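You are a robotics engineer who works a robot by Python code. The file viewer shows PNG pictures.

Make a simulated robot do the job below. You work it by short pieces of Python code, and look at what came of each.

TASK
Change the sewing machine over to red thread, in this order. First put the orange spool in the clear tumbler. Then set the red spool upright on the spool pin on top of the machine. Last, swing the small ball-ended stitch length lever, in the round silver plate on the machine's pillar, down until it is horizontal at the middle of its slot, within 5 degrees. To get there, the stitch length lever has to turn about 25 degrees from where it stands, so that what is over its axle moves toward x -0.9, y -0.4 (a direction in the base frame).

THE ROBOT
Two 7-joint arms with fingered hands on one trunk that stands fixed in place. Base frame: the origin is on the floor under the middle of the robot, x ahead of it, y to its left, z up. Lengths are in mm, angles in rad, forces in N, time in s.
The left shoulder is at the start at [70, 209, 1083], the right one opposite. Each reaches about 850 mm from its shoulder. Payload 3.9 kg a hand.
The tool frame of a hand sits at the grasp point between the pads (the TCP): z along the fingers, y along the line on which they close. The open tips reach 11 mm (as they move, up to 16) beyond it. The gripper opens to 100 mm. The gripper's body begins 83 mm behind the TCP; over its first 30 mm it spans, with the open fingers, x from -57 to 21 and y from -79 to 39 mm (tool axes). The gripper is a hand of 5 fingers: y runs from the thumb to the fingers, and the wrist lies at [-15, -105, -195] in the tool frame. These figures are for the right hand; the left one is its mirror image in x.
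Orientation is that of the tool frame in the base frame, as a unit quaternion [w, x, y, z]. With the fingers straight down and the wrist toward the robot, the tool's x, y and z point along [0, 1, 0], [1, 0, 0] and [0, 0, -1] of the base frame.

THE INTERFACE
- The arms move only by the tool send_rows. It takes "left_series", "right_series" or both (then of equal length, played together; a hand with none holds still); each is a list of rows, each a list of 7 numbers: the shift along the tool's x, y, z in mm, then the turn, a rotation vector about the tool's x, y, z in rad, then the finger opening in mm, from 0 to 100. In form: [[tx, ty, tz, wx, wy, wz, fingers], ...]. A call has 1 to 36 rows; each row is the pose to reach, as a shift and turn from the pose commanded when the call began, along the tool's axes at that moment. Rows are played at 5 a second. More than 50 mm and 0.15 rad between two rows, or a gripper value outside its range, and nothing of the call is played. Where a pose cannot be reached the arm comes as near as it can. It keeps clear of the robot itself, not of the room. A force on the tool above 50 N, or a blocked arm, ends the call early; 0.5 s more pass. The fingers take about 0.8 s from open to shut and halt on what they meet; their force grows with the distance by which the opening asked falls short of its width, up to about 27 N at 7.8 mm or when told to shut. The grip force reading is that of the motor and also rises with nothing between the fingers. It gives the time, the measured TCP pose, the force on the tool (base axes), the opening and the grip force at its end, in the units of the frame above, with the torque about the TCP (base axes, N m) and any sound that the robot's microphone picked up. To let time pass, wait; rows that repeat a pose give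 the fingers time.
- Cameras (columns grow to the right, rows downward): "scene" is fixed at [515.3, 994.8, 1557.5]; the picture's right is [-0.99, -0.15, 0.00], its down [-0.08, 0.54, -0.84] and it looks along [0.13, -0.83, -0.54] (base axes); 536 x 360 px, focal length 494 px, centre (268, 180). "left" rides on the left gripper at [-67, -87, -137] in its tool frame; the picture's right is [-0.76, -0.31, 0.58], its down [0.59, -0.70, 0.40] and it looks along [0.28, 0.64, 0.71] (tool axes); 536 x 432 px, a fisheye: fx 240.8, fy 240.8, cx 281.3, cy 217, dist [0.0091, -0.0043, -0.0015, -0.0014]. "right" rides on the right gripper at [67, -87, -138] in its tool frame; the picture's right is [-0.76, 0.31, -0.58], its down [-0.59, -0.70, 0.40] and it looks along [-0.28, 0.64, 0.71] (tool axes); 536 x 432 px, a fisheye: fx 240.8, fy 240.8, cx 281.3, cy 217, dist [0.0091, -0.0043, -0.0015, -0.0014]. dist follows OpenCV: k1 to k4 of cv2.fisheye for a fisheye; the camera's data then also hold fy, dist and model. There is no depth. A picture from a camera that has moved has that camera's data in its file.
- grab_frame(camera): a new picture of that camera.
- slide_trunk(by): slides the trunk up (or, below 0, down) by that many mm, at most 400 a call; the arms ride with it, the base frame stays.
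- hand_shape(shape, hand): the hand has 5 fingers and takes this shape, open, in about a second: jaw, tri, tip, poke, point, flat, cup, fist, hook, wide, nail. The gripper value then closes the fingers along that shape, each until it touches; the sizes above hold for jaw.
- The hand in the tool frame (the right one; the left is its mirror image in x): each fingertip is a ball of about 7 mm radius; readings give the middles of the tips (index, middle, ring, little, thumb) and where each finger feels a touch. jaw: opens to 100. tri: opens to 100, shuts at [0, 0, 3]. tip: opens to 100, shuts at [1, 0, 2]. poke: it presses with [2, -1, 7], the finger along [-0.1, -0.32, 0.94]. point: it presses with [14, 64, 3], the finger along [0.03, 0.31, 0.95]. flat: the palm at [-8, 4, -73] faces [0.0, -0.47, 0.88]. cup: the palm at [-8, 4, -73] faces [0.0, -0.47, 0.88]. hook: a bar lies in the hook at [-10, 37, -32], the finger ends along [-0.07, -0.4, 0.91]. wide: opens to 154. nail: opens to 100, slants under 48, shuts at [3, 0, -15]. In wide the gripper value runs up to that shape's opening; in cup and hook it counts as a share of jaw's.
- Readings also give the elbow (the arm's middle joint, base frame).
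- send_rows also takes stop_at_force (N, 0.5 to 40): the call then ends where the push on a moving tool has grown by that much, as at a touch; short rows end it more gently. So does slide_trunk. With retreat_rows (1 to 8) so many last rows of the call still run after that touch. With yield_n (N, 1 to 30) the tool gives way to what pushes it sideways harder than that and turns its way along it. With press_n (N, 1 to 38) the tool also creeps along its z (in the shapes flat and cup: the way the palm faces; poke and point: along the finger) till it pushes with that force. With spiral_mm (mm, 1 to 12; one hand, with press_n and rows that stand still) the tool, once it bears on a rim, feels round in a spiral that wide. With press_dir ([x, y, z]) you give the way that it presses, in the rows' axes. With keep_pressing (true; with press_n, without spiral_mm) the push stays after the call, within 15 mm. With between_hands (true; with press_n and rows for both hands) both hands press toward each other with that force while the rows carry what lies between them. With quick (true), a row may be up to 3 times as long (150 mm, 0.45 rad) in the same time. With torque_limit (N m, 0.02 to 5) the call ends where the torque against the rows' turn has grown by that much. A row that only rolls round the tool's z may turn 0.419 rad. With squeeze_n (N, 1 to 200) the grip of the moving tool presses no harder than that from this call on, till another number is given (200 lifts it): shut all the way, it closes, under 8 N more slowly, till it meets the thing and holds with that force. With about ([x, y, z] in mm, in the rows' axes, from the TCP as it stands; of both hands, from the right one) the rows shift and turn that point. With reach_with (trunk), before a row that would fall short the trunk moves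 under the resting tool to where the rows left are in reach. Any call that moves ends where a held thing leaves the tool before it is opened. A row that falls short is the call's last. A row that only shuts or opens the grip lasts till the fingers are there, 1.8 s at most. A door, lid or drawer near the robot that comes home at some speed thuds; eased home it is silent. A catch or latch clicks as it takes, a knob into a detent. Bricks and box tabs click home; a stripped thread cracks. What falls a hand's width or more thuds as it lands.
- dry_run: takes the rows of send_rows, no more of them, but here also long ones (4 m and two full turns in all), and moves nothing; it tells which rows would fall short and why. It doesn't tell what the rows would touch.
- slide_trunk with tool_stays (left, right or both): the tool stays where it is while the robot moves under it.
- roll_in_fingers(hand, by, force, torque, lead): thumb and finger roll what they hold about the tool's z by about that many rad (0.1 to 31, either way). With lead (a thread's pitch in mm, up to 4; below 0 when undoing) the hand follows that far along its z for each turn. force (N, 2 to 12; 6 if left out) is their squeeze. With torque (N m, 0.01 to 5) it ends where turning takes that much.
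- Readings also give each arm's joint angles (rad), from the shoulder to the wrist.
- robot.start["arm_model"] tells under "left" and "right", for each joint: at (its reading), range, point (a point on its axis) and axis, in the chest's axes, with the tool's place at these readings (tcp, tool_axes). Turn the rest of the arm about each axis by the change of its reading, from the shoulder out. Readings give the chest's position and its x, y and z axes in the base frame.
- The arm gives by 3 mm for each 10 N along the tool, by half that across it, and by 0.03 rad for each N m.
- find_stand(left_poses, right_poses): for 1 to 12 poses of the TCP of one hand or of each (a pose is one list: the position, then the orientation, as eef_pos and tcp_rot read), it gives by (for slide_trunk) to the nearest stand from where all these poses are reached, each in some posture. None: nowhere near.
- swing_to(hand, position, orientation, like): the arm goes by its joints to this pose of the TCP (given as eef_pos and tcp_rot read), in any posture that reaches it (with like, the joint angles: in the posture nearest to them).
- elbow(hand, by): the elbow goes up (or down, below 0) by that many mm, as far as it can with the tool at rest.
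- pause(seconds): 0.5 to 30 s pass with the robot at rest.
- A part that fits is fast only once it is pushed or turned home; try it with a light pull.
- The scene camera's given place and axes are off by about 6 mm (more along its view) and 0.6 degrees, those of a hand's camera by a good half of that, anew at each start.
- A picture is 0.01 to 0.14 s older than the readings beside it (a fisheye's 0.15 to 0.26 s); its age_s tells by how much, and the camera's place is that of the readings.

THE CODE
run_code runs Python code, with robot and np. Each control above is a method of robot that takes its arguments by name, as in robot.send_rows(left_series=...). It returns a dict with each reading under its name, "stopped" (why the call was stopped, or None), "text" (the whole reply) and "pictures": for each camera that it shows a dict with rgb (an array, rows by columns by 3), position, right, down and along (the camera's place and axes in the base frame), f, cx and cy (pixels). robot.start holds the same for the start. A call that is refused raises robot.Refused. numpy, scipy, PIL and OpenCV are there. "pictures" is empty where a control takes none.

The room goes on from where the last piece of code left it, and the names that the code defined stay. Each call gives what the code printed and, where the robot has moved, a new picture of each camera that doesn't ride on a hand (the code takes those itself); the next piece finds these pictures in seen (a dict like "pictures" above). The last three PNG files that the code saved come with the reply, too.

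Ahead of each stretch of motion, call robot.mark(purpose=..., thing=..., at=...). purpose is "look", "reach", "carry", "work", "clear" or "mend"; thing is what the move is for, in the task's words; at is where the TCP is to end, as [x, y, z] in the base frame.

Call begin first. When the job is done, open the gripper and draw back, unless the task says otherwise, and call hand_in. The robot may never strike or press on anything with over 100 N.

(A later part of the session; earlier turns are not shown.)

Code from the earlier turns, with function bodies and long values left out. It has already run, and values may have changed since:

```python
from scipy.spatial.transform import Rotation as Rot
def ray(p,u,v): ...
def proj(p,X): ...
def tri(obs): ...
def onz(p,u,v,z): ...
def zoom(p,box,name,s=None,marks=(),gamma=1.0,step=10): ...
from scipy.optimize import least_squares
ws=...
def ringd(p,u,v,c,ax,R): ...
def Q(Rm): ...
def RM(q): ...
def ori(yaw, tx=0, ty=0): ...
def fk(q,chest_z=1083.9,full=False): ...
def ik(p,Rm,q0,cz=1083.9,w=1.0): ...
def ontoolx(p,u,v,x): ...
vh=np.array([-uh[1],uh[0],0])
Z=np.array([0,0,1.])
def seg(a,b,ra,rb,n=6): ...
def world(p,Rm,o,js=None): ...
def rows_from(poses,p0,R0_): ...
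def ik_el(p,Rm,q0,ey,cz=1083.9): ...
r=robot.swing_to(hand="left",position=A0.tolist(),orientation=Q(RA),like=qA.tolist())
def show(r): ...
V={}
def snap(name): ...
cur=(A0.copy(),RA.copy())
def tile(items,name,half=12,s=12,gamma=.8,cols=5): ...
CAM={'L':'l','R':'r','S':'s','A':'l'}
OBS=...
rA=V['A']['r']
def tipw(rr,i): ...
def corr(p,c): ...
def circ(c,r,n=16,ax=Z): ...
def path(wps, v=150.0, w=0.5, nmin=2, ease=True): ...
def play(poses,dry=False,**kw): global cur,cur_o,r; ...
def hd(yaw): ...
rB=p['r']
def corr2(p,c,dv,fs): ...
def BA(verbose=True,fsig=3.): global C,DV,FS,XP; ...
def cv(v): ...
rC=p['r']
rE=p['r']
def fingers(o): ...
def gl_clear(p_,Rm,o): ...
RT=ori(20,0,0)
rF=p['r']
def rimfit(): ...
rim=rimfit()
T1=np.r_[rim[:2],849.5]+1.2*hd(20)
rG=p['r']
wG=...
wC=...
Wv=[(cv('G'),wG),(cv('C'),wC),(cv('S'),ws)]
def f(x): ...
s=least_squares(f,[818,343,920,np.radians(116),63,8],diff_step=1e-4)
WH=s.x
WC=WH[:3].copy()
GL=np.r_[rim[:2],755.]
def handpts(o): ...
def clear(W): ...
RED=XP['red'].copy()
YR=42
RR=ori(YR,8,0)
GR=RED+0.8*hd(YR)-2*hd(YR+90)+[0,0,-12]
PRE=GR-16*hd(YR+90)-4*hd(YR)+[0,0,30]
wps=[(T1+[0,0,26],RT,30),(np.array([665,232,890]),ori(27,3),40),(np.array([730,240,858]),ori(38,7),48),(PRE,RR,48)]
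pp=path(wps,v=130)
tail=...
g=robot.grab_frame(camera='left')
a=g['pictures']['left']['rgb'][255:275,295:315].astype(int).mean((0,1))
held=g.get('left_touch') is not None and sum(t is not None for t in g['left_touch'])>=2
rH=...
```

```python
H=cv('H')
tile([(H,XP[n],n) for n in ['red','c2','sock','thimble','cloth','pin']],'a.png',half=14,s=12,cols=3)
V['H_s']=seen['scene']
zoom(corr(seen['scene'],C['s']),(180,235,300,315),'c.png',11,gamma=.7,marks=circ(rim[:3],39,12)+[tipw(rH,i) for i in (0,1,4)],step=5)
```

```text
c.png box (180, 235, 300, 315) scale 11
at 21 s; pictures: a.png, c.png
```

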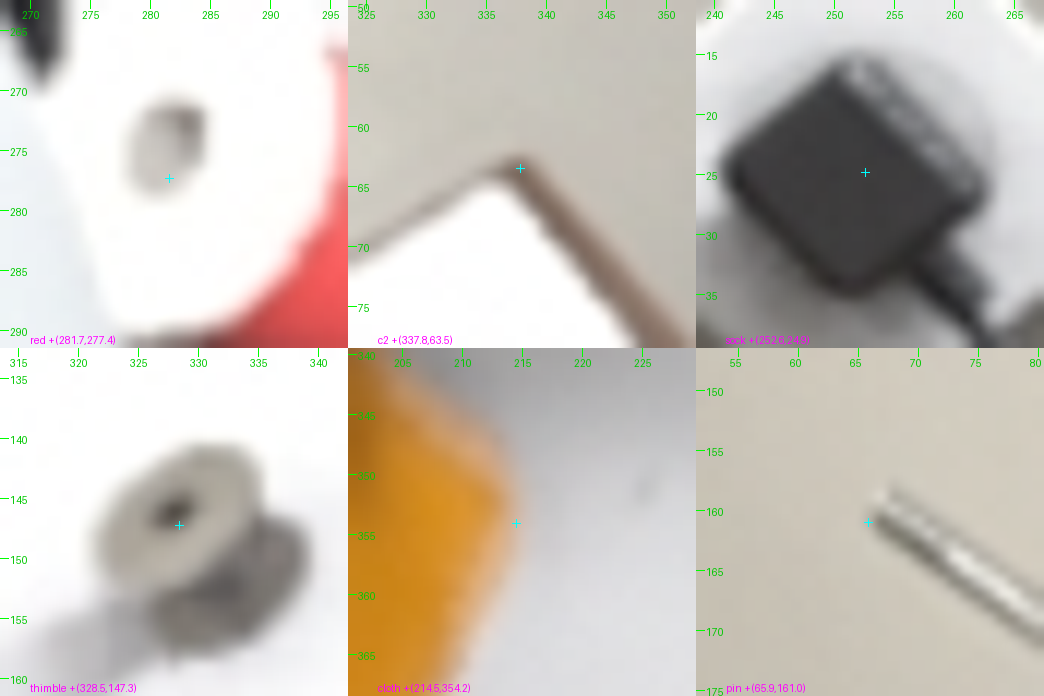

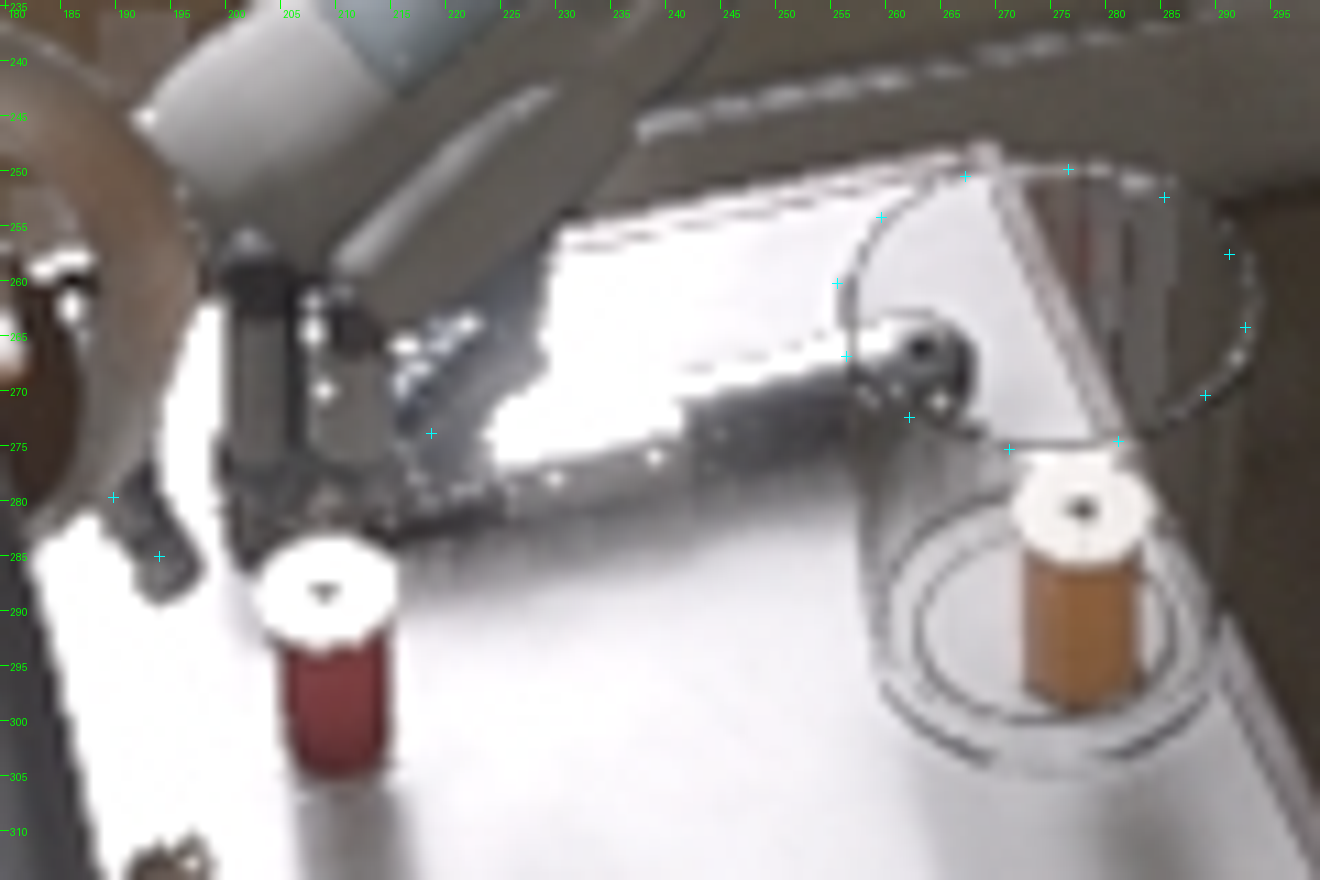

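```python
for n,o in {'red':(281.2,274.7,.3),'c2':(337.7,63.4,.8),'sock':(251.8,24.8,.7),'thimble':(328.1,146.1,.4),'pin':(67,159.8,.6)}.items(): OBS[n].append(('H',)+o)
BA()
RRs={'A':rA,'B':rB,'C':rC,'E':rE,'F':rF,'G':rG,'H':rH}
ms=[];Bs=[]
for v,rr in RRs.items():
    Rt=RM(rr['left_tcp_rot']); ms.append(Rt.T@(V[v]['position']-rr['left_eef_pos'])); Bs.append(Rt.T@np.c_[V[v]['right'],V[v]['down'],V[v]['along']]); print(v,ms[-1])
MP=np.mean(ms,0); MB=Rot.from_matrix(np.array(Bs)).mean().as_matrix()
def cam_at(p,pos,Rm):
    q=dict(p); q['position']=pos+Rm@MP; Bm=Rm@MB; q['right'],q['down'],q['along']=Bm.T
    return corr2(q,C['l'],0,FS)
Hc=cam_at(V['H'],*cur)
print('cam from cmd',Hc['position'],'cam fit',cv('H')['position'])
for z in (796,797.5,799): print('cmd-based',onz(Hc,281.2,274.7,z),'fit',onz(cv('H'),281.2,274.7,z))
print(tri([(Hc,281.2,274.7),(cv('S'),209,288.2)]))
```

```text
{'s': array([-0.68, -0.13,  6.3 , -5.25,  0.59,  0.23]), 'l': array([-0.66,  2.59,  2.73, -3.57, -5.25,  3.69]), 'r': array([ 0.48,  0.39, -1.67, -3.09,  0.79,  5.04])} 1.5260236539931353 {'L': array([ 0.22,  0.36, -0.07, -1.38,  1.04,  0.11]), 'A': array([-0.35, -0.17,  0.86,  1.29, -2.92, -0.68]), 'B': array([ 0.  , -0.12, -0.38, -0.45,  0.93,  0.2 ]), 'C': array([-0.24, -0.58, -0.09, -0.24,  0.17, -0.34]), 'E': array([-0.08,  0.16, -0.01, -0.15,  0.1 , -0.23]), 'F': array([-0.44, -1.1 , -0.05,  2.36, -1.15,  0.49]), 'G': array([ 0.3 ,  0.12,  0.35, -0.37,  0.83,  0.95]), 'H': array([ 0.15,  0.9 , -0.54, -0.64, -0.04, -0.06])} chi2 69.0874326129593 137
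orange [769.12 449.84 996.48] sd [0.6 0.6 0.7] [('L', [0.0, 0.3]), ('R', [0.2, 0.1]), ('S', [0.0, -0.0]), ('A', [0.2, 0.1]), ('B', [-0.1, -0.1]), ('C', [-0.3, -0.2])]
red [752.73 277.13 797.77] sd [0.7 0.8 0.9] [('L', [-0.0, 0.1]), ('R', [0.0, -0.1]), ('S', [0.1, 0.1]), ('A', [-0.4, -0.2]), ('B', [0.2, 0.0]), ('C', [0.2, -0.2]), ('E', [0.0, -0.1]), ('F', [-0.1, -0.1]), ('G', [-0.0, 0.2]), ('H', [0.1, 0.2])]
c1 [655.11  89.25 758.75] sd [1.6 1.7 3.1] [('L', [0.4, -0.1]), ('R', [-0.5, 0.4]), ('S', [0.1, 0.0]), ('F', [-0.9, -0.8])]
c2 [1202.65  360.33  754.11] sd [3.1 1.4 2.3] [('L', [-0.2, -0.1]), ('R', [0.2, 0.1]), ('A', [0.0, -0.3]), ('B', [-0.0, 0.1]), ('C', [0.1, 0.6]), ('E', [0.1, 0.1]), ('F', [0.2, 0.1]), ('G', [-0.2, -0.1]), ('H', [-0.1, -0.4])]
sock [1199.82  463.23  926.66] sd [2.6 1.4 1.6] [('L', [-0.2, 0.0]), ('R', [-0.1, 0.0]), ('A', [-0.2, -0.1]), ('B', [0.1, 0.1]), ('C', [0.1, 0.0]), ('E', [0.2, 0.1]), ('F', [-0.4, -0.0]), ('G', [-0.1, -0.0]), ('H', [0.3, -0.3])]
thimble [921.75 302.66 767.51] sd [1.1 0.9 1.2] [('R', [0.1, -0.2]), ('A', [-0.3, -0.0]), ('S', [0.2, 0.1]), ('F', [-0.0, -0.3]), ('G', [0.3, -0.0]), ('H', [-0.0, 0.0])]
cloth [648.76 371.78 757.64] sd [1.  1.1 2.2] [('L', [0.4, 0.1]), ('R', [0.1, -0.0]), ('A', [0.1, -0.6]), ('S', [-1.0, 0.3]), ('B', [0.2, 0.7]), ('C', [-0.2, 1.0])]
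rim [623.21 231.73 847.64] sd [1.2 1.4 1.9] [('L', [0.4, -0.2]), ('R', [-0.3, -0.1]), ('S', [-0.1, 0.1])]
gbot [623.3  230.62 758.98] sd [1.1 1.1 1.9] [('L', [0.2, -0.1]), ('R', [-0.2, 0.0]), ('S', [0.1, 0.1]), ('F', [-0.1, -0.3])]
bed [732.79 322.99 759.  ] sd [1.6 1.5 3. ] [('L', [0.6, -0.3]), ('R', [-1.0, 0.4]), ('S', [-0.9, -0.4]), ('A', [-0.3, 0.4])]
brush [657.62 166.23 771.29] sd [1.  0.9 1.9] [('R', [0.2, 0.1]), ('S', [-0.3, -0.1]), ('F', [0.1, 0.4]), ('G', [-0.2, 0.0])]
ball [744.13 392.95 850.31] sd [0.8 0.8 1.8] [('S', [0.8, 0.2]), ('A', [-0.1, 0.2]), ('R', [-0.7, -0.9]), ('B', [0.1, -0.2]), ('C', [-0.2, -0.0]), ('E', [0.1, -0.6])]
oil [771.46 417.53 951.93] sd [0.7 0.7 0.9] [('A', [0.0, 0.0]), ('C', [-0.0, -0.0]), ('E', [0.0, 0.1]), ('S', [-0.2, -0.1]), ('B', [-0.0, 0.0])]
seat [769.13 449.71 953.48] sd [0.7 0.7 0.9] [('S', [0.1, 0.0]), ('E', [-0.0, -0.2])]
pin [768.94 449.64 998.55] sd [0.7 0.8 0.9] [('S', [0.4, 0.6]), ('E', [-0.4, 0.5]), ('F', [0.2, -0.8]), ('G', [0.7, -0.6]), ('H', [-0.4, 0.0])]
[('S', [-0.1, -0.9]), ('S', [-0.8, -0.9]), ('S', [0.2, 0.4]), ('S', [-0.5, 1.0]), ('B', [0.4, 0.5]), ('B', [0.5, 1.0]), ('S', [-0.2, -0.2]), ('S', [-0.1, -0.3])]
A [ -68.41  -86.51 -137.32]
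B [ -66.11  -84.66 -139.42]
C [ -66.97  -85.48 -136.39]
E [ -67.91  -85.32 -137.21]
F [ -67.3   -85.91 -137.72]
G [ -68.34  -86.37 -136.43]
H [ -67.31  -86.21 -136.98]
cam from cmd [728.08 143.55 937.16] cam fit [727.27 144.52 936.44]
cmd-based [754.52 279.47 796.  ] fit [753.21 278.96 796.  ]
cmd-based [754.24 278.02 797.5 ] fit [752.93 277.52 797.5 ]
cmd-based [753.96 276.58 799.  ] fit [752.65 276.08 799.  ]
(array([753.47, 277.21, 798.15]), [array([-0.1,  0.8]), array([-0.3, -0.1])])
at 21 s; pictures: none, as the robot has not moved
```

```python
RED=np.array([753.3,277.3,797.8])
GR=RED+0.8*hd(YR)-1.7*hd(YR+90)+[0,0,-12.5]
robot.mark(purpose="reach",thing="red spool",at=GR.tolist())
pp=path([(GR-6*hd(YR+90)+[0,0,12],RR,45),(GR,RR,38)],v=55)
play(pp)
if not r['stopped'] and not r.get('left_touch') and np.linalg.norm(r['left_ft_force'])<2.5:
    V['I0']=robot.grab_frame(camera='left')['pictures']['left']
    zoom(cam_at(V['I0'],*cur),(240,200,360,320),'c.png',8,gamma=1.3,marks=circ(RED,13.5)+circ(RED-[0,0,42],13.5)+[RED])
    play([(GR,RR,0.)],squeeze_n=7)
p=snap('I'); rI=p['r']; V['I_cmd']=cur
zoom(cam_at(p,*cur),(240,200,360,320),'b.png',8,gamma=1.3,marks=circ(RED,13.5)+circ(RED-[0,0,42],13.5)+[RED])
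```

```text
stopped None
t 22.4
left_eef_pos [754.0, 275.6, 786.6]
left_tcp_rot [0.028, 0.407, 0.911, 0.063]
left_ft_force [-0.1, -0.5, -0.3]
left_torque [-0.01, -0.02, 0.02]
left_opening 38.5
left_grasp_force 0.0
left_fingertips [[-9.4, 23.5, 3.0], [8.6, 25.2, 3.4], [22.4, -17.0, -40.0], [32.2, -15.3, -50.1], [-0.3, -25.0, 1.6]]
left_joint angles [1.841, -0.119, -0.194, 0.897, -0.597, -0.6, 1.59]
left_elbow [354.3, 185.0, 1132.8]
chest position [0.6, 0.1, 1083.7]
** left joints allow a turn about the tool's z of [1.396, -0.349]
cmd [755.03 276.57 785.3 ] rot err [-0.91  1.41 -2.54]
c.png box (240, 200, 360, 320) scale 8
stopped None
t 23.9
left_eef_pos [754.0, 275.7, 786.5]
left_tcp_rot [0.029, 0.407, 0.911, 0.062]
left_ft_force [-0.5, 0.7, -0.3]
left_torque [0.0, -0.03, -0.02]
left_opening 17.7
left_grasp_force 7.5
left_fingertips [[-8.1, 12.3, 2.5], [9.3, 15.4, 4.7], [23.0, -17.9, -46.6], [32.7, -16.7, -56.6], [0.2, -17.6, 2.4]]
left_joint angles [1.841, -0.119, -0.194, 0.897, -0.597, -0.599, 1.59]
left_elbow [354.3, 185.0, 1132.8]
chest position [0.5, 0.2, 1083.7]
** left_mean force [0.01, -0.03, 0.19]
** left_touch [[-3.9, 9.7, 3.1], [7.6, 10.3, 3.7], None, None, [1.3, -12.7, 2.9]]
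** right_mean force [-0.25, -0.02, 0.03]
** left joints allow a turn about the tool's z of [1.396, -0.349]
cmd [755.03 276.57 785.3 ] rot err [-3.54  0.4  -2.72]
b.png box (240, 200, 360, 320) scale 8
at 24 s; pictures: scene, c.png, a.png, b.png
```

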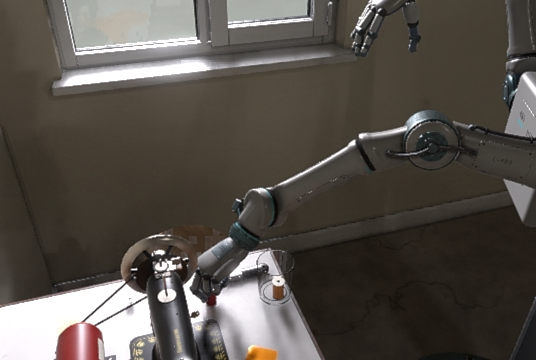

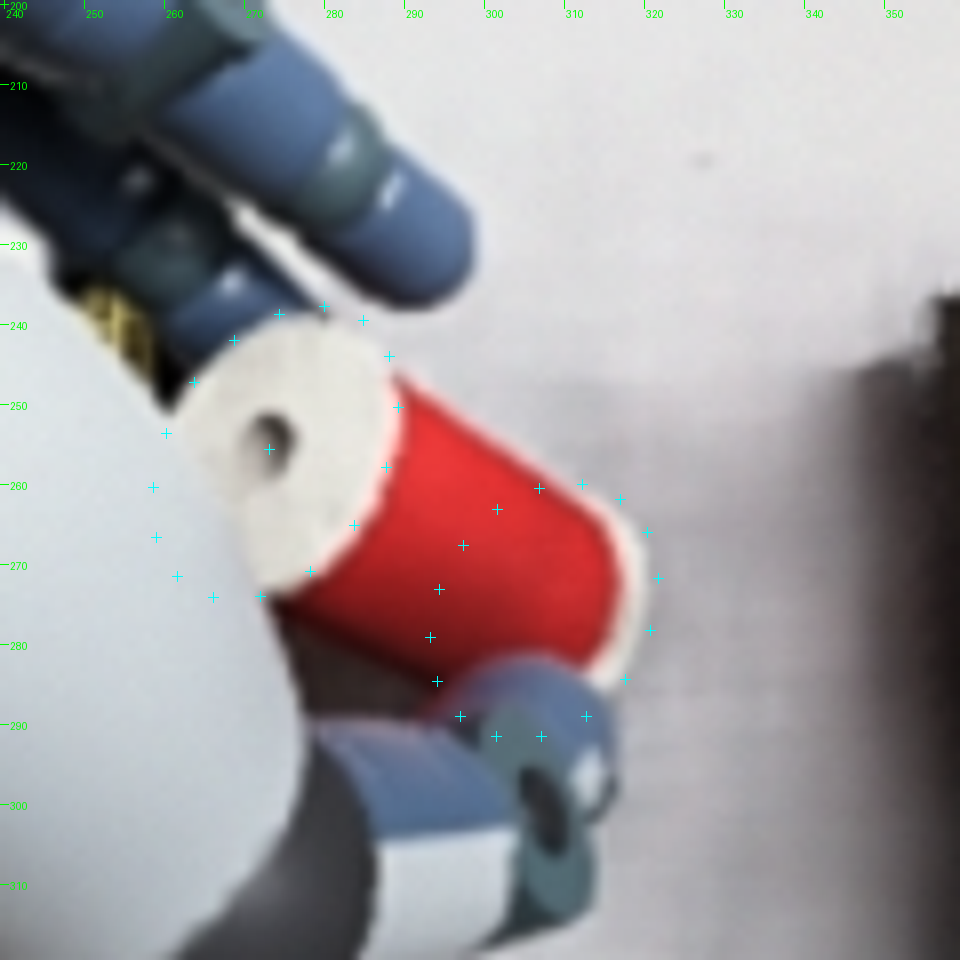

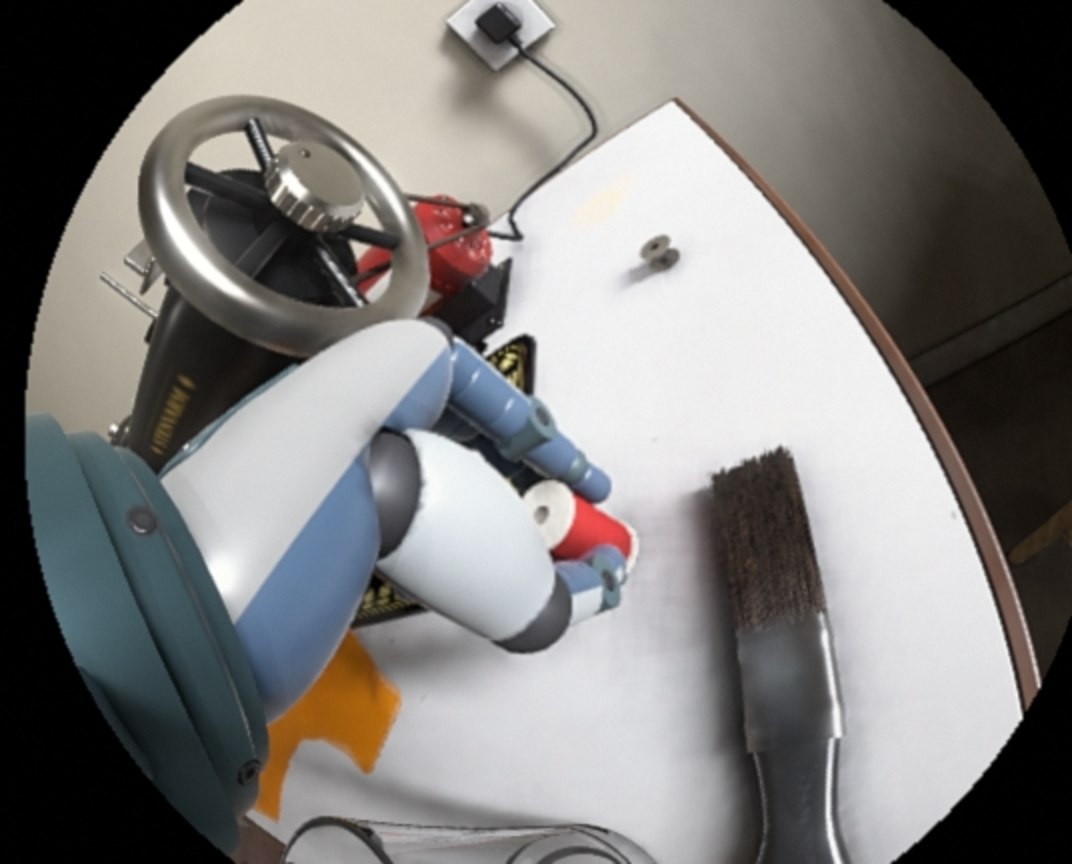

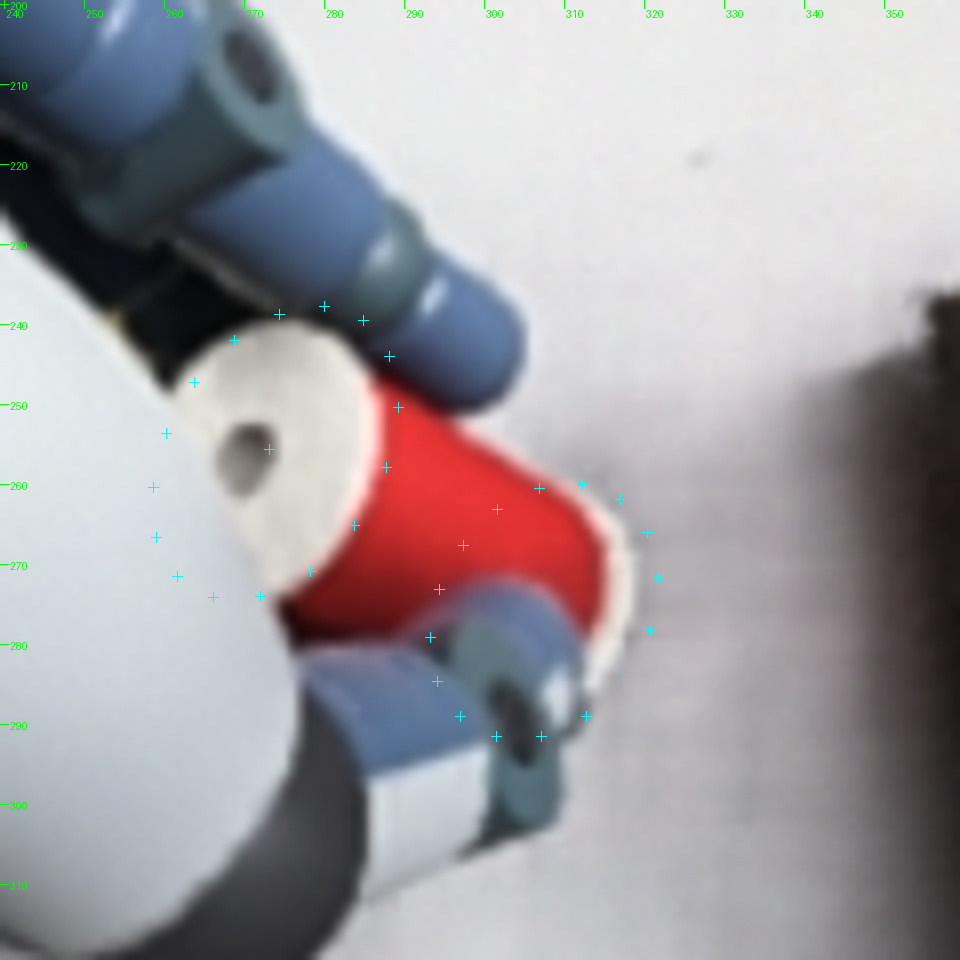

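```python
PINXY=np.array([769.1,449.6,0]); RP=ori(24,8,0)
sp_t=np.array([3.0,-0.8,0])   # spool axis from the TCP: across, along the heading
HOV=PINXY-sp_t[0]*hd(114)-sp_t[1]*hd(24)+[0,0,1042]
robot.mark(purpose="carry",thing="red spool",at=(HOV-[0,0,58]).tolist())
wps=[(GR+[-4,-7,14],RR,0),(GR+[-26,-28,52],RR,0),(GR+[-62,-20,125],ori(40,8),0),(np.array([686,305,1000]),ori(34,8),0),(np.array([732,412,1048]),ori(26,8),0),(HOV,RP,0)]
pp=path(wps,v=150)
for a,b,o in pp: print(a,clear(np.r_[world(a,b,19),[np.r_[a-[0,0,20],18]]]))
d=play(pp,dry=True)
if 'every row' in d['text']:
    play(pp)
    p=snap('J'); rJ=p['r']; V['J_cmd']=cur; CAM['J']='l'; print(p['position'],fk(np.array(rJ['left_joint angles']),rJ['chest position'][2])[0])
    zoom(cv('J'),(245,220,365,330),'b.png',9,gamma=1.0,marks=[XP['pin'],XP['seat'],XP['oil']],step=5)
    ps=robot.grab_frame(camera='scene')['pictures']['scene']; V['J_s']=ps
    zoom(corr(ps,C['s']),(135,235,195,305),'c.png',14,gamma=.7,marks=[XP['pin'],XP['seat']],step=5)
```

```text
[752.49 271.78 795.  ] {'wheel': 17, 'hub': 58, 'glass': 35, 'arm': 56, 'pillar': 58, 'table': 1}
[747.52 264.67 807.16] {'wheel': 22, 'hub': 61, 'glass': 35, 'arm': 60, 'pillar': 66, 'table': 14}
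[739.07 254.52 821.1 ] {'wheel': 30, 'hub': 70, 'glass': 34, 'arm': 68, 'pillar': 78, 'table': 28}
[728.8  248.57 837.73] {'wheel': 35, 'hub': 76, 'glass': 31, 'arm': 74, 'pillar': 86, 'table': 44}
[716.73 249.46 858.12] {'wheel': 35, 'hub': 79, 'glass': 25, 'arm': 74, 'pillar': 89, 'table': 65}
[703.29 251.98 881.34] {'wheel': 38, 'hub': 84, 'glass': 28, 'arm': 78, 'pillar': 92, 'table': 88}
[693.78 255.82 906.06] {'wheel': 45, 'hub': 91, 'glass': 35, 'arm': 84, 'pillar': 95, 'table': 113}
[690.37 262.81 932.53] {'wheel': 50, 'hub': 97, 'glass': 56, 'arm': 88, 'pillar': 99, 'table': 139}
[687.85 275.9  961.02] {'wheel': 58, 'hub': 107, 'glass': 84, 'arm': 96, 'pillar': 105, 'table': 168}
[686.33 292.66 986.6 ] {'wheel': 65, 'hub': 114, 'glass': 111, 'arm': 101, 'pillar': 106, 'table': 193}
[ 686.34  310.58 1004.71] {'wheel': 68, 'hub': 113, 'glass': 133, 'arm': 100, 'pillar': 103, 'table': 211}
[ 691.65  332.78 1019.95] {'wheel': 70, 'hub': 110, 'glass': 156, 'arm': 95, 'pillar': 98, 'table': 226}
[ 701.47  357.62 1033.03] {'wheel': 73, 'hub': 107, 'glass': 181, 'arm': 88, 'pillar': 94, 'table': 240}
[ 713.44  381.66 1042.42] {'wheel': 79, 'hub': 107, 'glass': 204, 'arm': 80, 'pillar': 93, 'table': 249}
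[ 725.57  402.33 1047.28] {'wheel': 85, 'hub': 108, 'glass': 223, 'arm': 73, 'pillar': 93, 'table': 254}
[ 736.93  418.28 1047.88] {'wheel': 89, 'hub': 108, 'glass': 237, 'arm': 67, 'pillar': 92, 'table': 254}
[ 749.7   430.75 1046.66] {'wheel': 91, 'hub': 106, 'glass': 249, 'arm': 60, 'pillar': 90, 'table': 253}
[ 761.71  440.33 1044.47] {'wheel': 92, 'hub': 105, 'glass': 258, 'arm': 56, 'pillar': 88, 'table': 251}
[ 771.05  447.18 1042.  ] {'wheel': 92, 'hub': 105, 'glass': 265, 'arm': 53, 'pillar': 86, 'table': 249}
19 every row is in reach
left fingertips at the last pose, as now bent (base frame): [[786.0, 445.0, 1041.0], [782.0, 462.0, 1040.0], [740.0, 458.0, 1086.0], [736.0, 466.0, 1095.0], [755.0, 440.0, 1037.0]]
stopped None
t 28.2
left_eef_pos [769.8, 447.7, 1041.7]
left_tcp_rot [0.037, 0.543, 0.837, 0.057]
left_ft_force [0.0, -0.3, -0.5]
left_torque [0.0, -0.03, -0.01]
left_opening 16.9
left_grasp_force 7.1
left_fingertips [[-7.9, 11.4, 2.8], [9.3, 15.4, 4.7], [23.4, -19.2, -54.0], [31.5, -17.0, -62.7], [0.2, -17.6, 2.4]]
left_joint angles [2.04, 0.415, 0.347, 0.44, -0.408, -0.991, 0.513]
left_elbow [322.4, 317.6, 1180.0]
chest position [0.8, 0.3, 1083.4]
** left_touch [[-3.9, 8.8, 3.4], [7.5, 12.5, 3.0], None, None, [2.3, -11.9, 3.3]]
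** left joints allow a turn about the tool's z of [0.175, -0.349]
cmd [ 771.05  447.18 1042.  ] rot err [-1.5   3.28  0.93]
[ 702.9  344.2 1165.3] [ 769.65  447.45 1041.63]
b.png box (245, 220, 365, 330) scale 9
c.png box (135, 235, 195, 305) scale 14
at 28 s; pictures: scene, a.png, b.png, c.png
```

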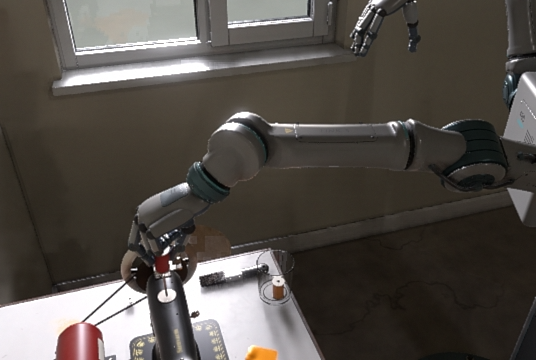

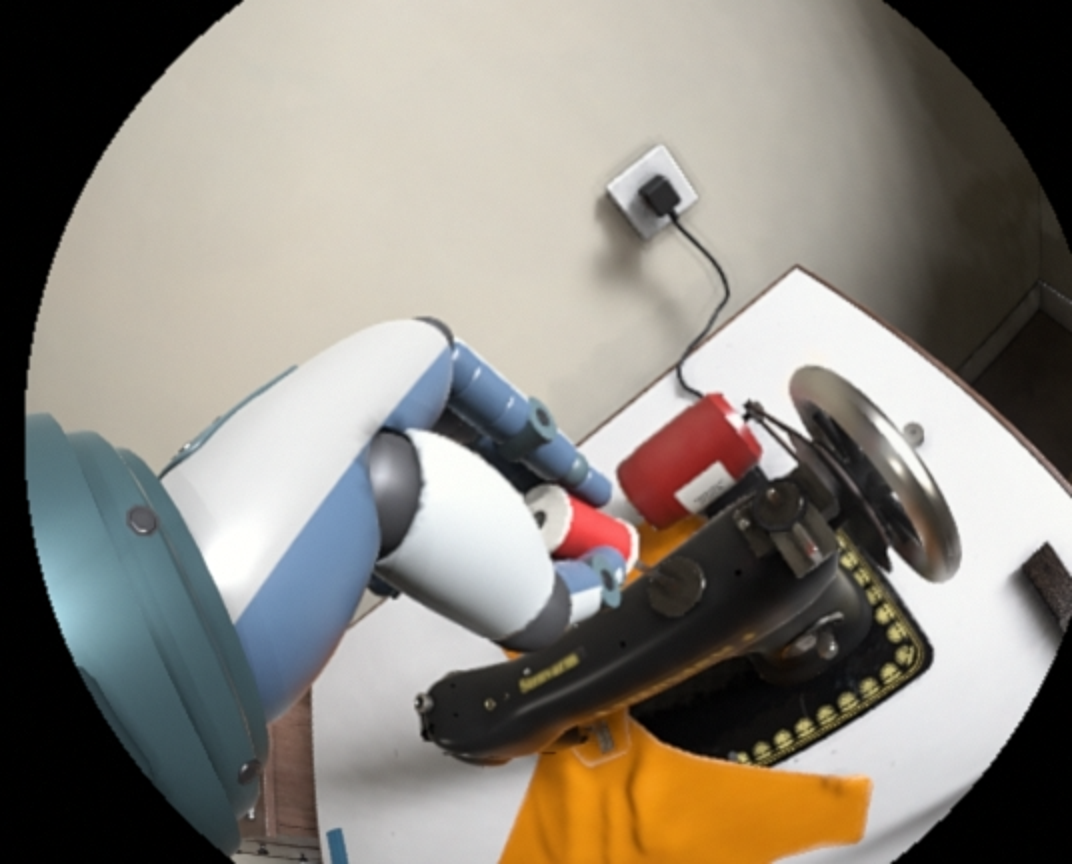

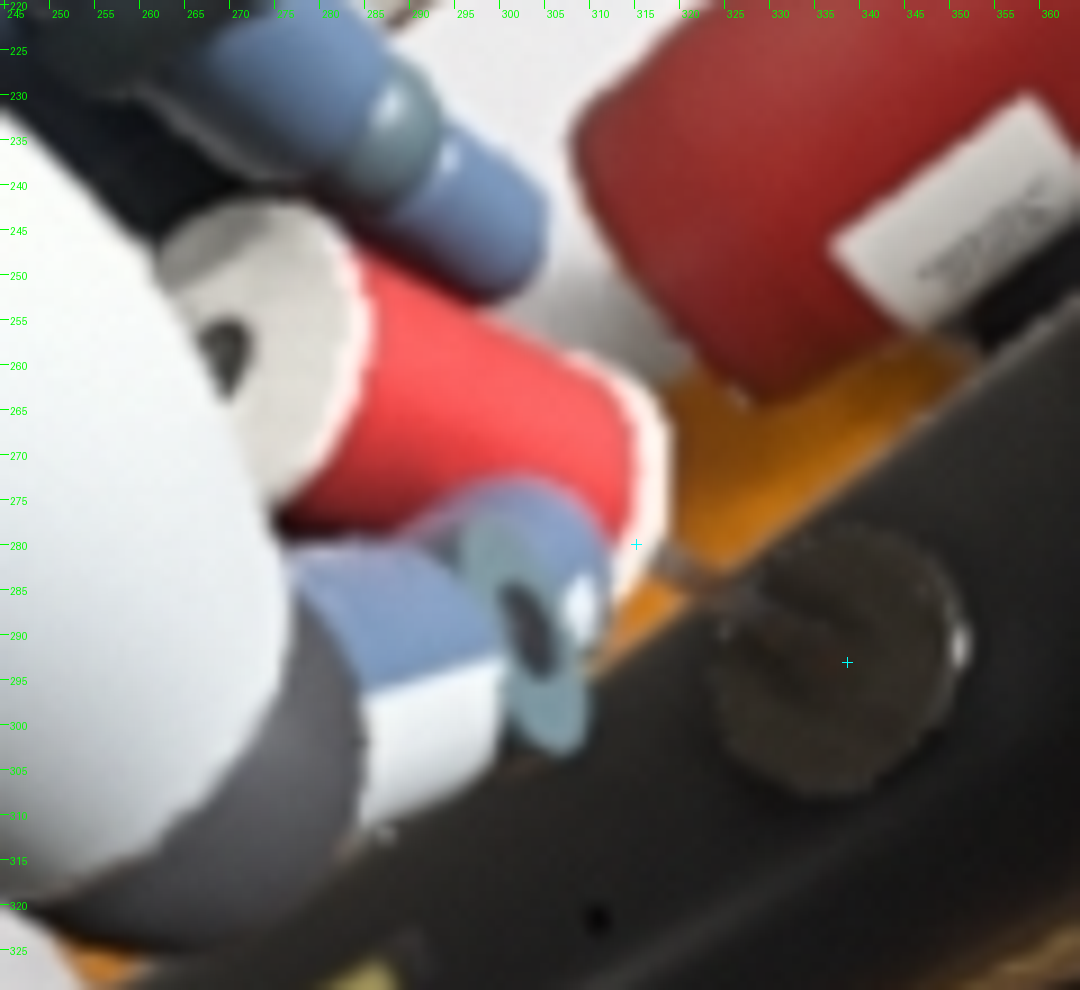

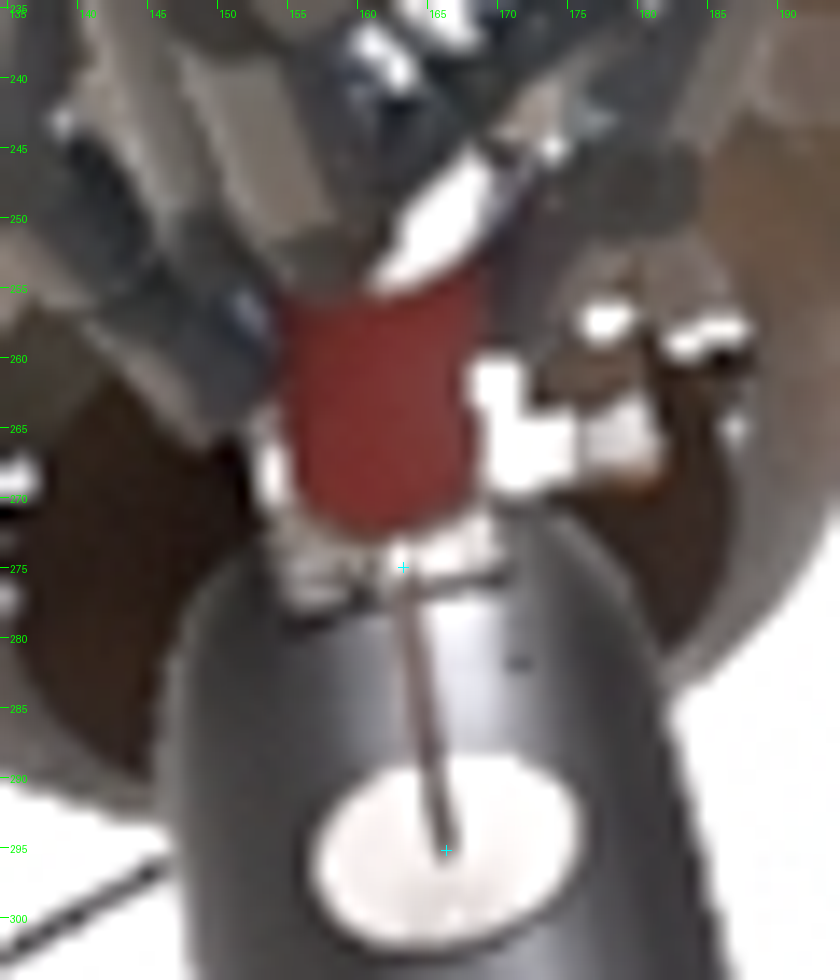

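```python
J=cv('J')
tile([(J,XP[n],n) for n in ['c2','sock','thimble','cloth','oil','ball']]+[(J,(337.6,292.9),'seat')],'a.png',half=16,s=10,cols=4)
zoom(V['I0'],(255,232,327,298),'b.png',14,gamma=1.2,step=5)
zoom(V['J'],(255,232,327,298),'c.png',14,gamma=1.2,step=5)
```

```text
b.png box (255, 232, 327, 298) scale 14
c.png box (255, 232, 327, 298) scale 14
at 28 s; pictures: a.png, b.png, c.png
```

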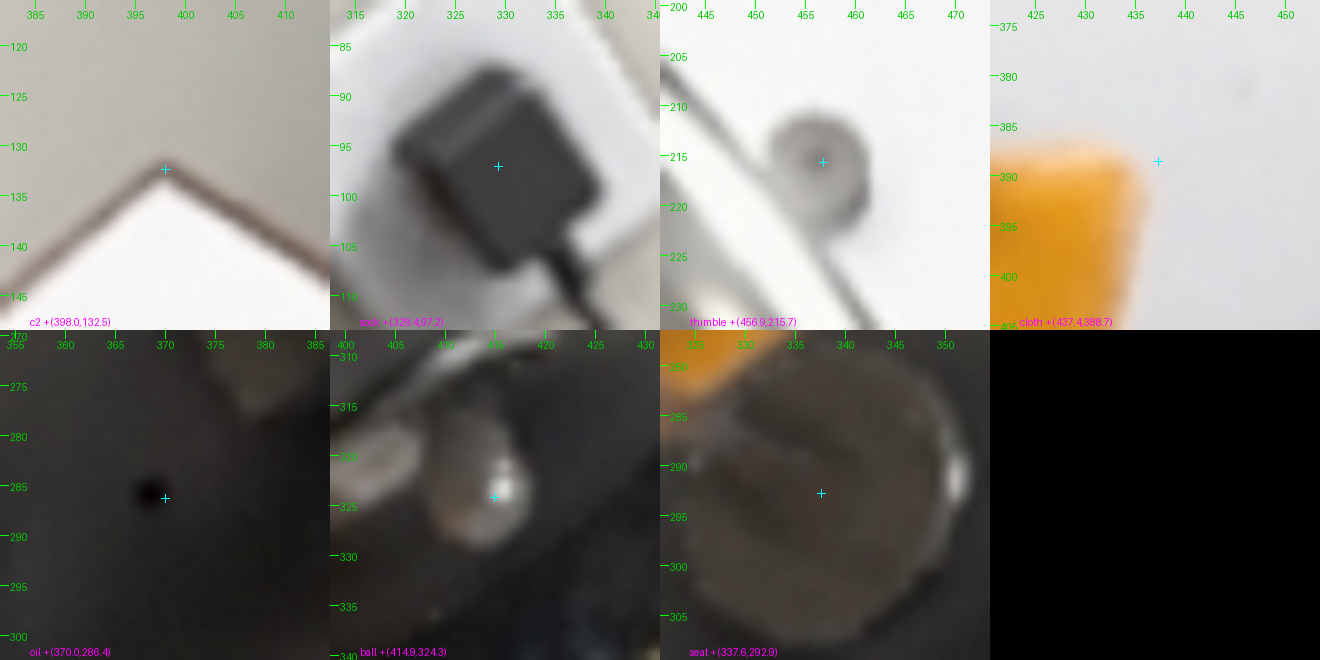

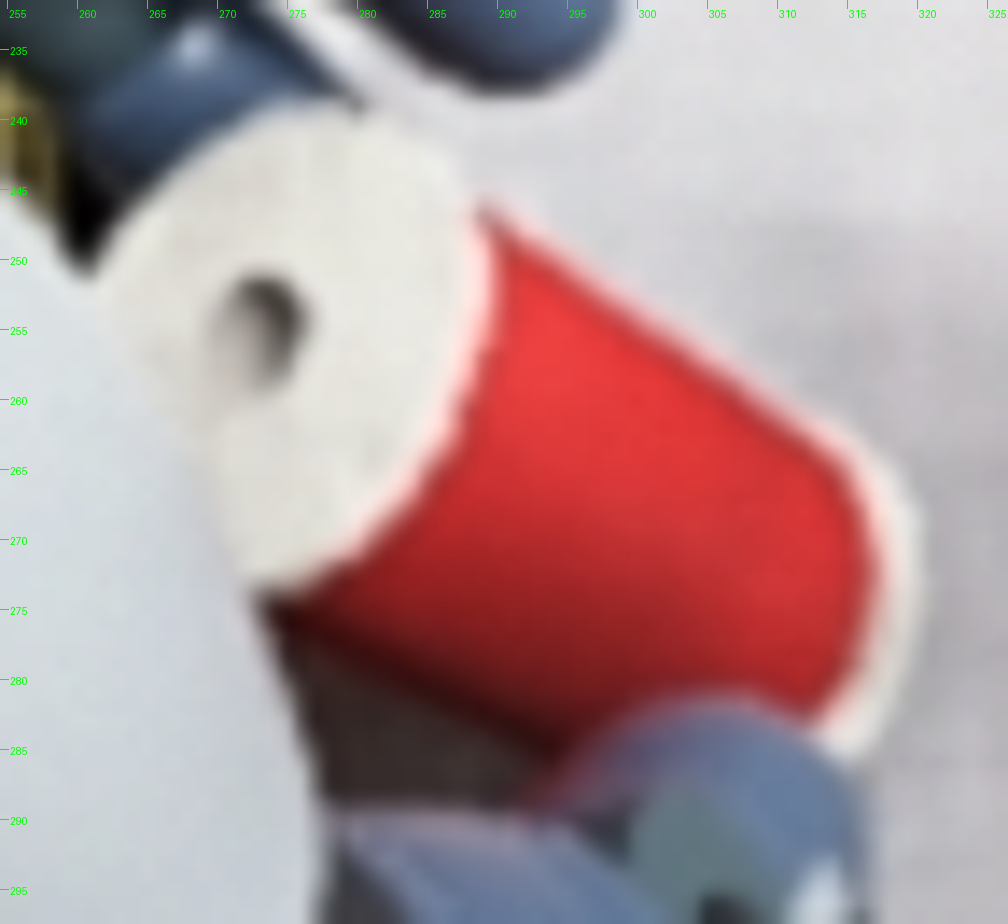

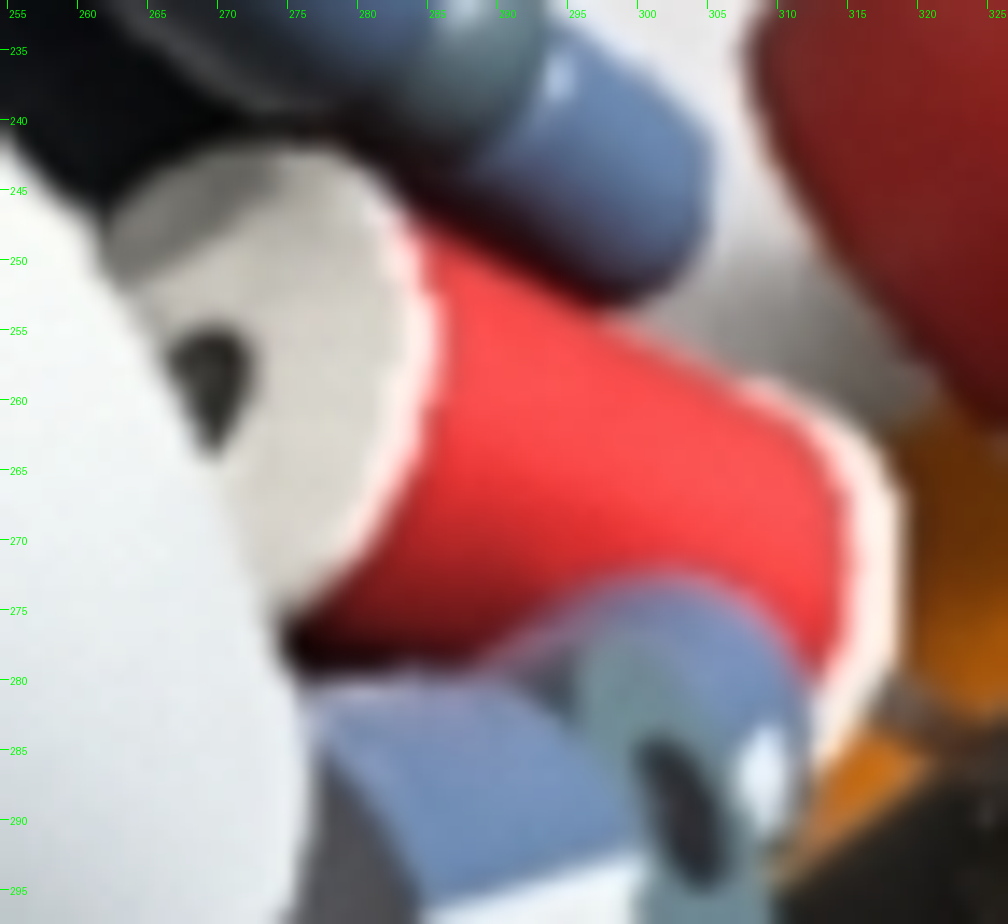

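```python
for n,o in {'c2':(398,132.2,.6),'sock':(329.2,97.6,.5),'thimble':(456.4,215.4,.4),'oil':(368.5,285.9,.3),'ball':(413.7,324.3,.8),'seat':(337.6,292.9,.5)}.items(): OBS[n].append(('J',)+o)
BA(False); print(DV['J'],XP['pin'],XP['seat'])
def cdist(p,uv,c,ax,r):
    e1=np.cross(ax,[1,0,0.1]);e1/=np.linalg.norm(e1);e2=np.cross(ax,e1)
    o,d=ray(p,*uv); X_=o+d*((c-o)@ax)/(d@ax); w=X_-c; n=np.linalg.norm(w)
    t0=np.arctan2(w@e2,w@e1); best=None
    for it,span in enumerate([.6,.06,.006]):
        ts=t0+np.linspace(-span,span,21); Qs=c+r*(np.outer(np.cos(ts),e1)+np.outer(np.sin(ts),e2))-o
        dd=np.linalg.norm(Qs-np.outer(Qs@d,d),axis=1)/(Qs@d); t0=ts[np.argmin(dd)]
    return np.sign(n-r)*dd.min()*p['f']
def sdist(p,uv,c,ax,r):
    o,d=ray(p,*uv); n=np.cross(d,ax); n/=np.linalg.norm(n)
    return (abs((c-o)@n)-r)/np.linalg.norm(c-o)*p['f']
def sres(p,D,top,ax,dims):
    Rf,Rb,t,Hh=dims; res=[]
    if 'hole' in D: res+=list(proj(p,top)-D['hole'])
    for k,s_,rr in [('top',0,Rf),('fl',t,Rf),('bb',Hh-t,Rb),('bo',Hh,Rf)]:
        res+=[cdist(p,uv,top+ax*s_,ax,rr) for uv in D.get(k,[])]
    res+=[sdist(p,uv,top+ax*20,ax,Rb) for uv in D.get('sil',[])]
    return res
DI={'hole':(272.9,255.3),'top':[(262.4,249),(265.9,244.4),(270.9,240.4),(275.9,238.5)],'fl':[(290,250.1),(289.5,257.2),(287,263.6),(283.1,268.6),(278.1,272.9)],'bb':[(315.2,265.1),(317.2,272.2),(316.3,278.6),(313.4,282.6)],'bo':[(318.8,265.4),(320.6,270.8),(319.9,277.9),(317.4,284)],'sil':[(294.5,249.9),(304.5,256.9),(311.6,261.9),(281.6,279.4),(290.2,283.6)]}
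DJ={'hole':(269.3,259.2),'top':[(263.8,245.1),(268.1,242.4),(273.1,241.4)],'fl':[(284.5,249),(286.1,255.1),(285.1,262.2),(282.4,268.3),(278.4,273.3)],'bb':[(312.4,262.2),(315.1,267.2),(315.4,272.9),(314.1,278.6)],'bo':[(316.6,262.6),(319.1,267.9),(319,275.8),(317.2,281.5),(314.1,286.1)],'sil':[(300.2,255.4),(306.6,258.6)]}
DJs={'sil':[(154.5,260),(155.2,267),(169,256),(168.7,267)],'bb':[(161.5,272.8),(157.5,271.3),(165.5,271.8)],'fl':[(161,255.5),(165,254.3)]}
I0=cam_at(V['I0'],*V['I_cmd'])
s=least_squares(lambda x:sres(I0,DI,np.r_[x[:2],797.8],-Z,x[2:]),[753.3,277.3,13.5,11,2,42],diff_step=1e-4); print('upright fit',s.x,s.fun); dims=s.x[2:]
s=least_squares(lambda x:sres(I0,DI,x[:3],np.r_[x[3:]/100,-1]/np.linalg.norm(np.r_[x[3:]/100,-1]),dims),[753.3,277.3,797.8,.1,.1],x_scale=1,diff_step=None); print('free',s.x)
def axv(a): v=np.r_[a/100,-1]; return v/np.linalg.norm(v)
J=cv('J'); Sx=cv('S')
for ws_ in (0,1,2):
    s=least_squares(lambda x:np.r_[sres(J,DJ,x[:3],axv(x[3:]),dims),ws_*np.array(sres(Sx,DJs,x[:3],axv(x[3:]),dims))],[769,449,1054,.1,.1])
    top,ax=s.x[:3],axv(s.x[3:]); bot=top+ax*dims[3]; cov=np.linalg.inv(s.jac.T@s.jac)*.09
    print(ws_,'top',top,'bot',bot,'lean along/across',np.degrees(ax@hd(24)),np.degrees(ax@hd(114)),'sd',np.sqrt(np.diag(cov)),'\n',s.fun,np.array(sres(Sx,DJs,top,ax,dims)))
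```

```text
[ 0.7   0.18 -0.38 -0.27  0.41 -0.44] [768.94 449.76 998.65] [769.09 449.84 953.53]
upright fit [753.27 277.98  13.1   11.52   2.59  42.56] [-0.42  0.33  0.    0.08  0.1   0.04 -0.22 -0.01  0.13 -0.06  0.12 -0.23
 -0.21  0.34 -0.09 -0.12 -0.16 -0.14  0.32  0.22  0.04 -0.15  0.08 -0.01]
free [753.36 277.85 797.89  -0.59   0.19]
0 top [ 766.08  451.66 1053.82] bot [ 769.34  449.65 1011.44] lean along/across 2.9098879040482775 -4.255852256647531 sd [0.44 0.56 0.68 0.57 0.54] 
 [-0.54 -0.09  0.34  0.07 -0.33 -0.34  0.14  0.12 -0.04 -0.29 -0.08 -0.29
 -0.43 -0.14  0.04  0.04 -0.04  0.28  0.52  0.32  0.25 -0.   -0.   -0.
 -0.   -0.   -0.   -0.    0.   -0.  ] [-1.39 -1.33 -0.55 -1.06 -0.58 -0.77 -0.8   0.26 -0.79]
1 top [ 765.35  450.6  1055.09] bot [ 768.84  449.01 1012.71] lean along/across 3.4311916929156903 -3.8718969723987344 sd [0.16 0.16 0.18 0.5  0.38] 
 [-0.72 -0.07 -0.02 -0.23 -0.53 -0.41  0.04 -0.02 -0.2  -0.47 -0.07 -0.24
 -0.38 -0.12  0.05  0.08 -0.01  0.29  0.51  0.26  0.19 -0.4  -0.67  0.31
 -0.16  0.05 -0.26 -0.37 -0.27 -1.18] [-0.4  -0.67  0.31 -0.16  0.05 -0.26 -0.37 -0.27 -1.18]
2 top [ 765.35  450.42 1055.21] bot [ 768.97  449.1  1012.83] lean along/across 3.7285856711095198 -3.593474172227541 sd [0.13 0.1  0.1  0.44 0.34] 
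 [-0.64 -0.19 -0.14 -0.36 -0.68 -0.58 -0.13 -0.17 -0.31 -0.53 -0.09 -0.17
 -0.26  0.05  0.07  0.17  0.14  0.47  0.71  0.15  0.1  -0.47 -1.08  0.73
 -0.3   0.24 -0.59 -0.9  -0.5  -2.18] [-0.23 -0.54  0.37 -0.15  0.12 -0.29 -0.45 -0.25 -1.09]
at 28 s; pictures: none, as the robot has not moved
```

```python
bot=np.array([769.05,449.3,1012.2]); ax=axv(100*np.tan(np.radians(3.3))*hd(24)[:2]+100*np.tan(np.radians(-4.0))*hd(114)[:2])
def about(rv,newbot):
    Rd=Rot.from_rotvec(rv).as_matrix(); return (newbot+Rd@(cur[0]-bot),Rd@cur[1],0.)
rv_full=np.cross(ax,-Z); rv_x=(rv_full@hd(24))*hd(24); rv_y=rv_full-rv_x
print(np.degrees(rv_x),np.degrees(rv_y))
pinc=np.array([769.0,449.7,0])
ins=[]
for z,fx,fy in [(1009,.35,0),(1005,.75,.1),(1001,1,.2),(996.5,1,.3),(991.5,1,.4),(986.5,1,.5),(981.5,1,.6),(976.5,1,.7),(971.5,1,.8),(966.5,1,.8),(961.5,1,.8),(957,1,.8),(954,1,.8),(952,1,.8)]:
    ins.append(about(rv_x*fx+rv_y*fy,pinc+[0,0,z]))
for a,b,o in ins: print(a,np.linalg.norm(a+b@[15,-105,-195]-[70,208.7,1083.5]).round(1))
d=play(ins,dry=True)
```

```text
[3.65 1.62 0.  ] [-1.34  3.01 -0.  ]
[ 771.3   446.92 1038.72] 623.7
[ 771.79  446.24 1034.61] 624.7
[ 772.15  445.84 1030.52] 625.6
[ 772.31  445.9  1026.02] 626.0
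[ 772.46  445.97 1021.01] 626.4
[ 772.62  446.04 1016.  ] 626.8
[ 772.77  446.11 1010.99] 627.2
[ 772.93  446.18 1005.97] 627.7
[ 773.09  446.25 1000.96] 628.1
[773.09 446.25 995.96] 627.4
[773.09 446.25 990.96] 626.6
[773.09 446.25 986.46] 625.9
[773.09 446.25 983.46] 625.5
[773.09 446.25 981.46] 625.3
14 every row is in reach
left fingertips at the last pose, as now bent (base frame): [[787.0, 444.0, 979.0], [784.0, 461.0, 980.0], [742.0, 454.0, 1036.0], [741.0, 462.0, 1045.0], [757.0, 439.0, 977.0]]
at 28 s; pictures: scene
```

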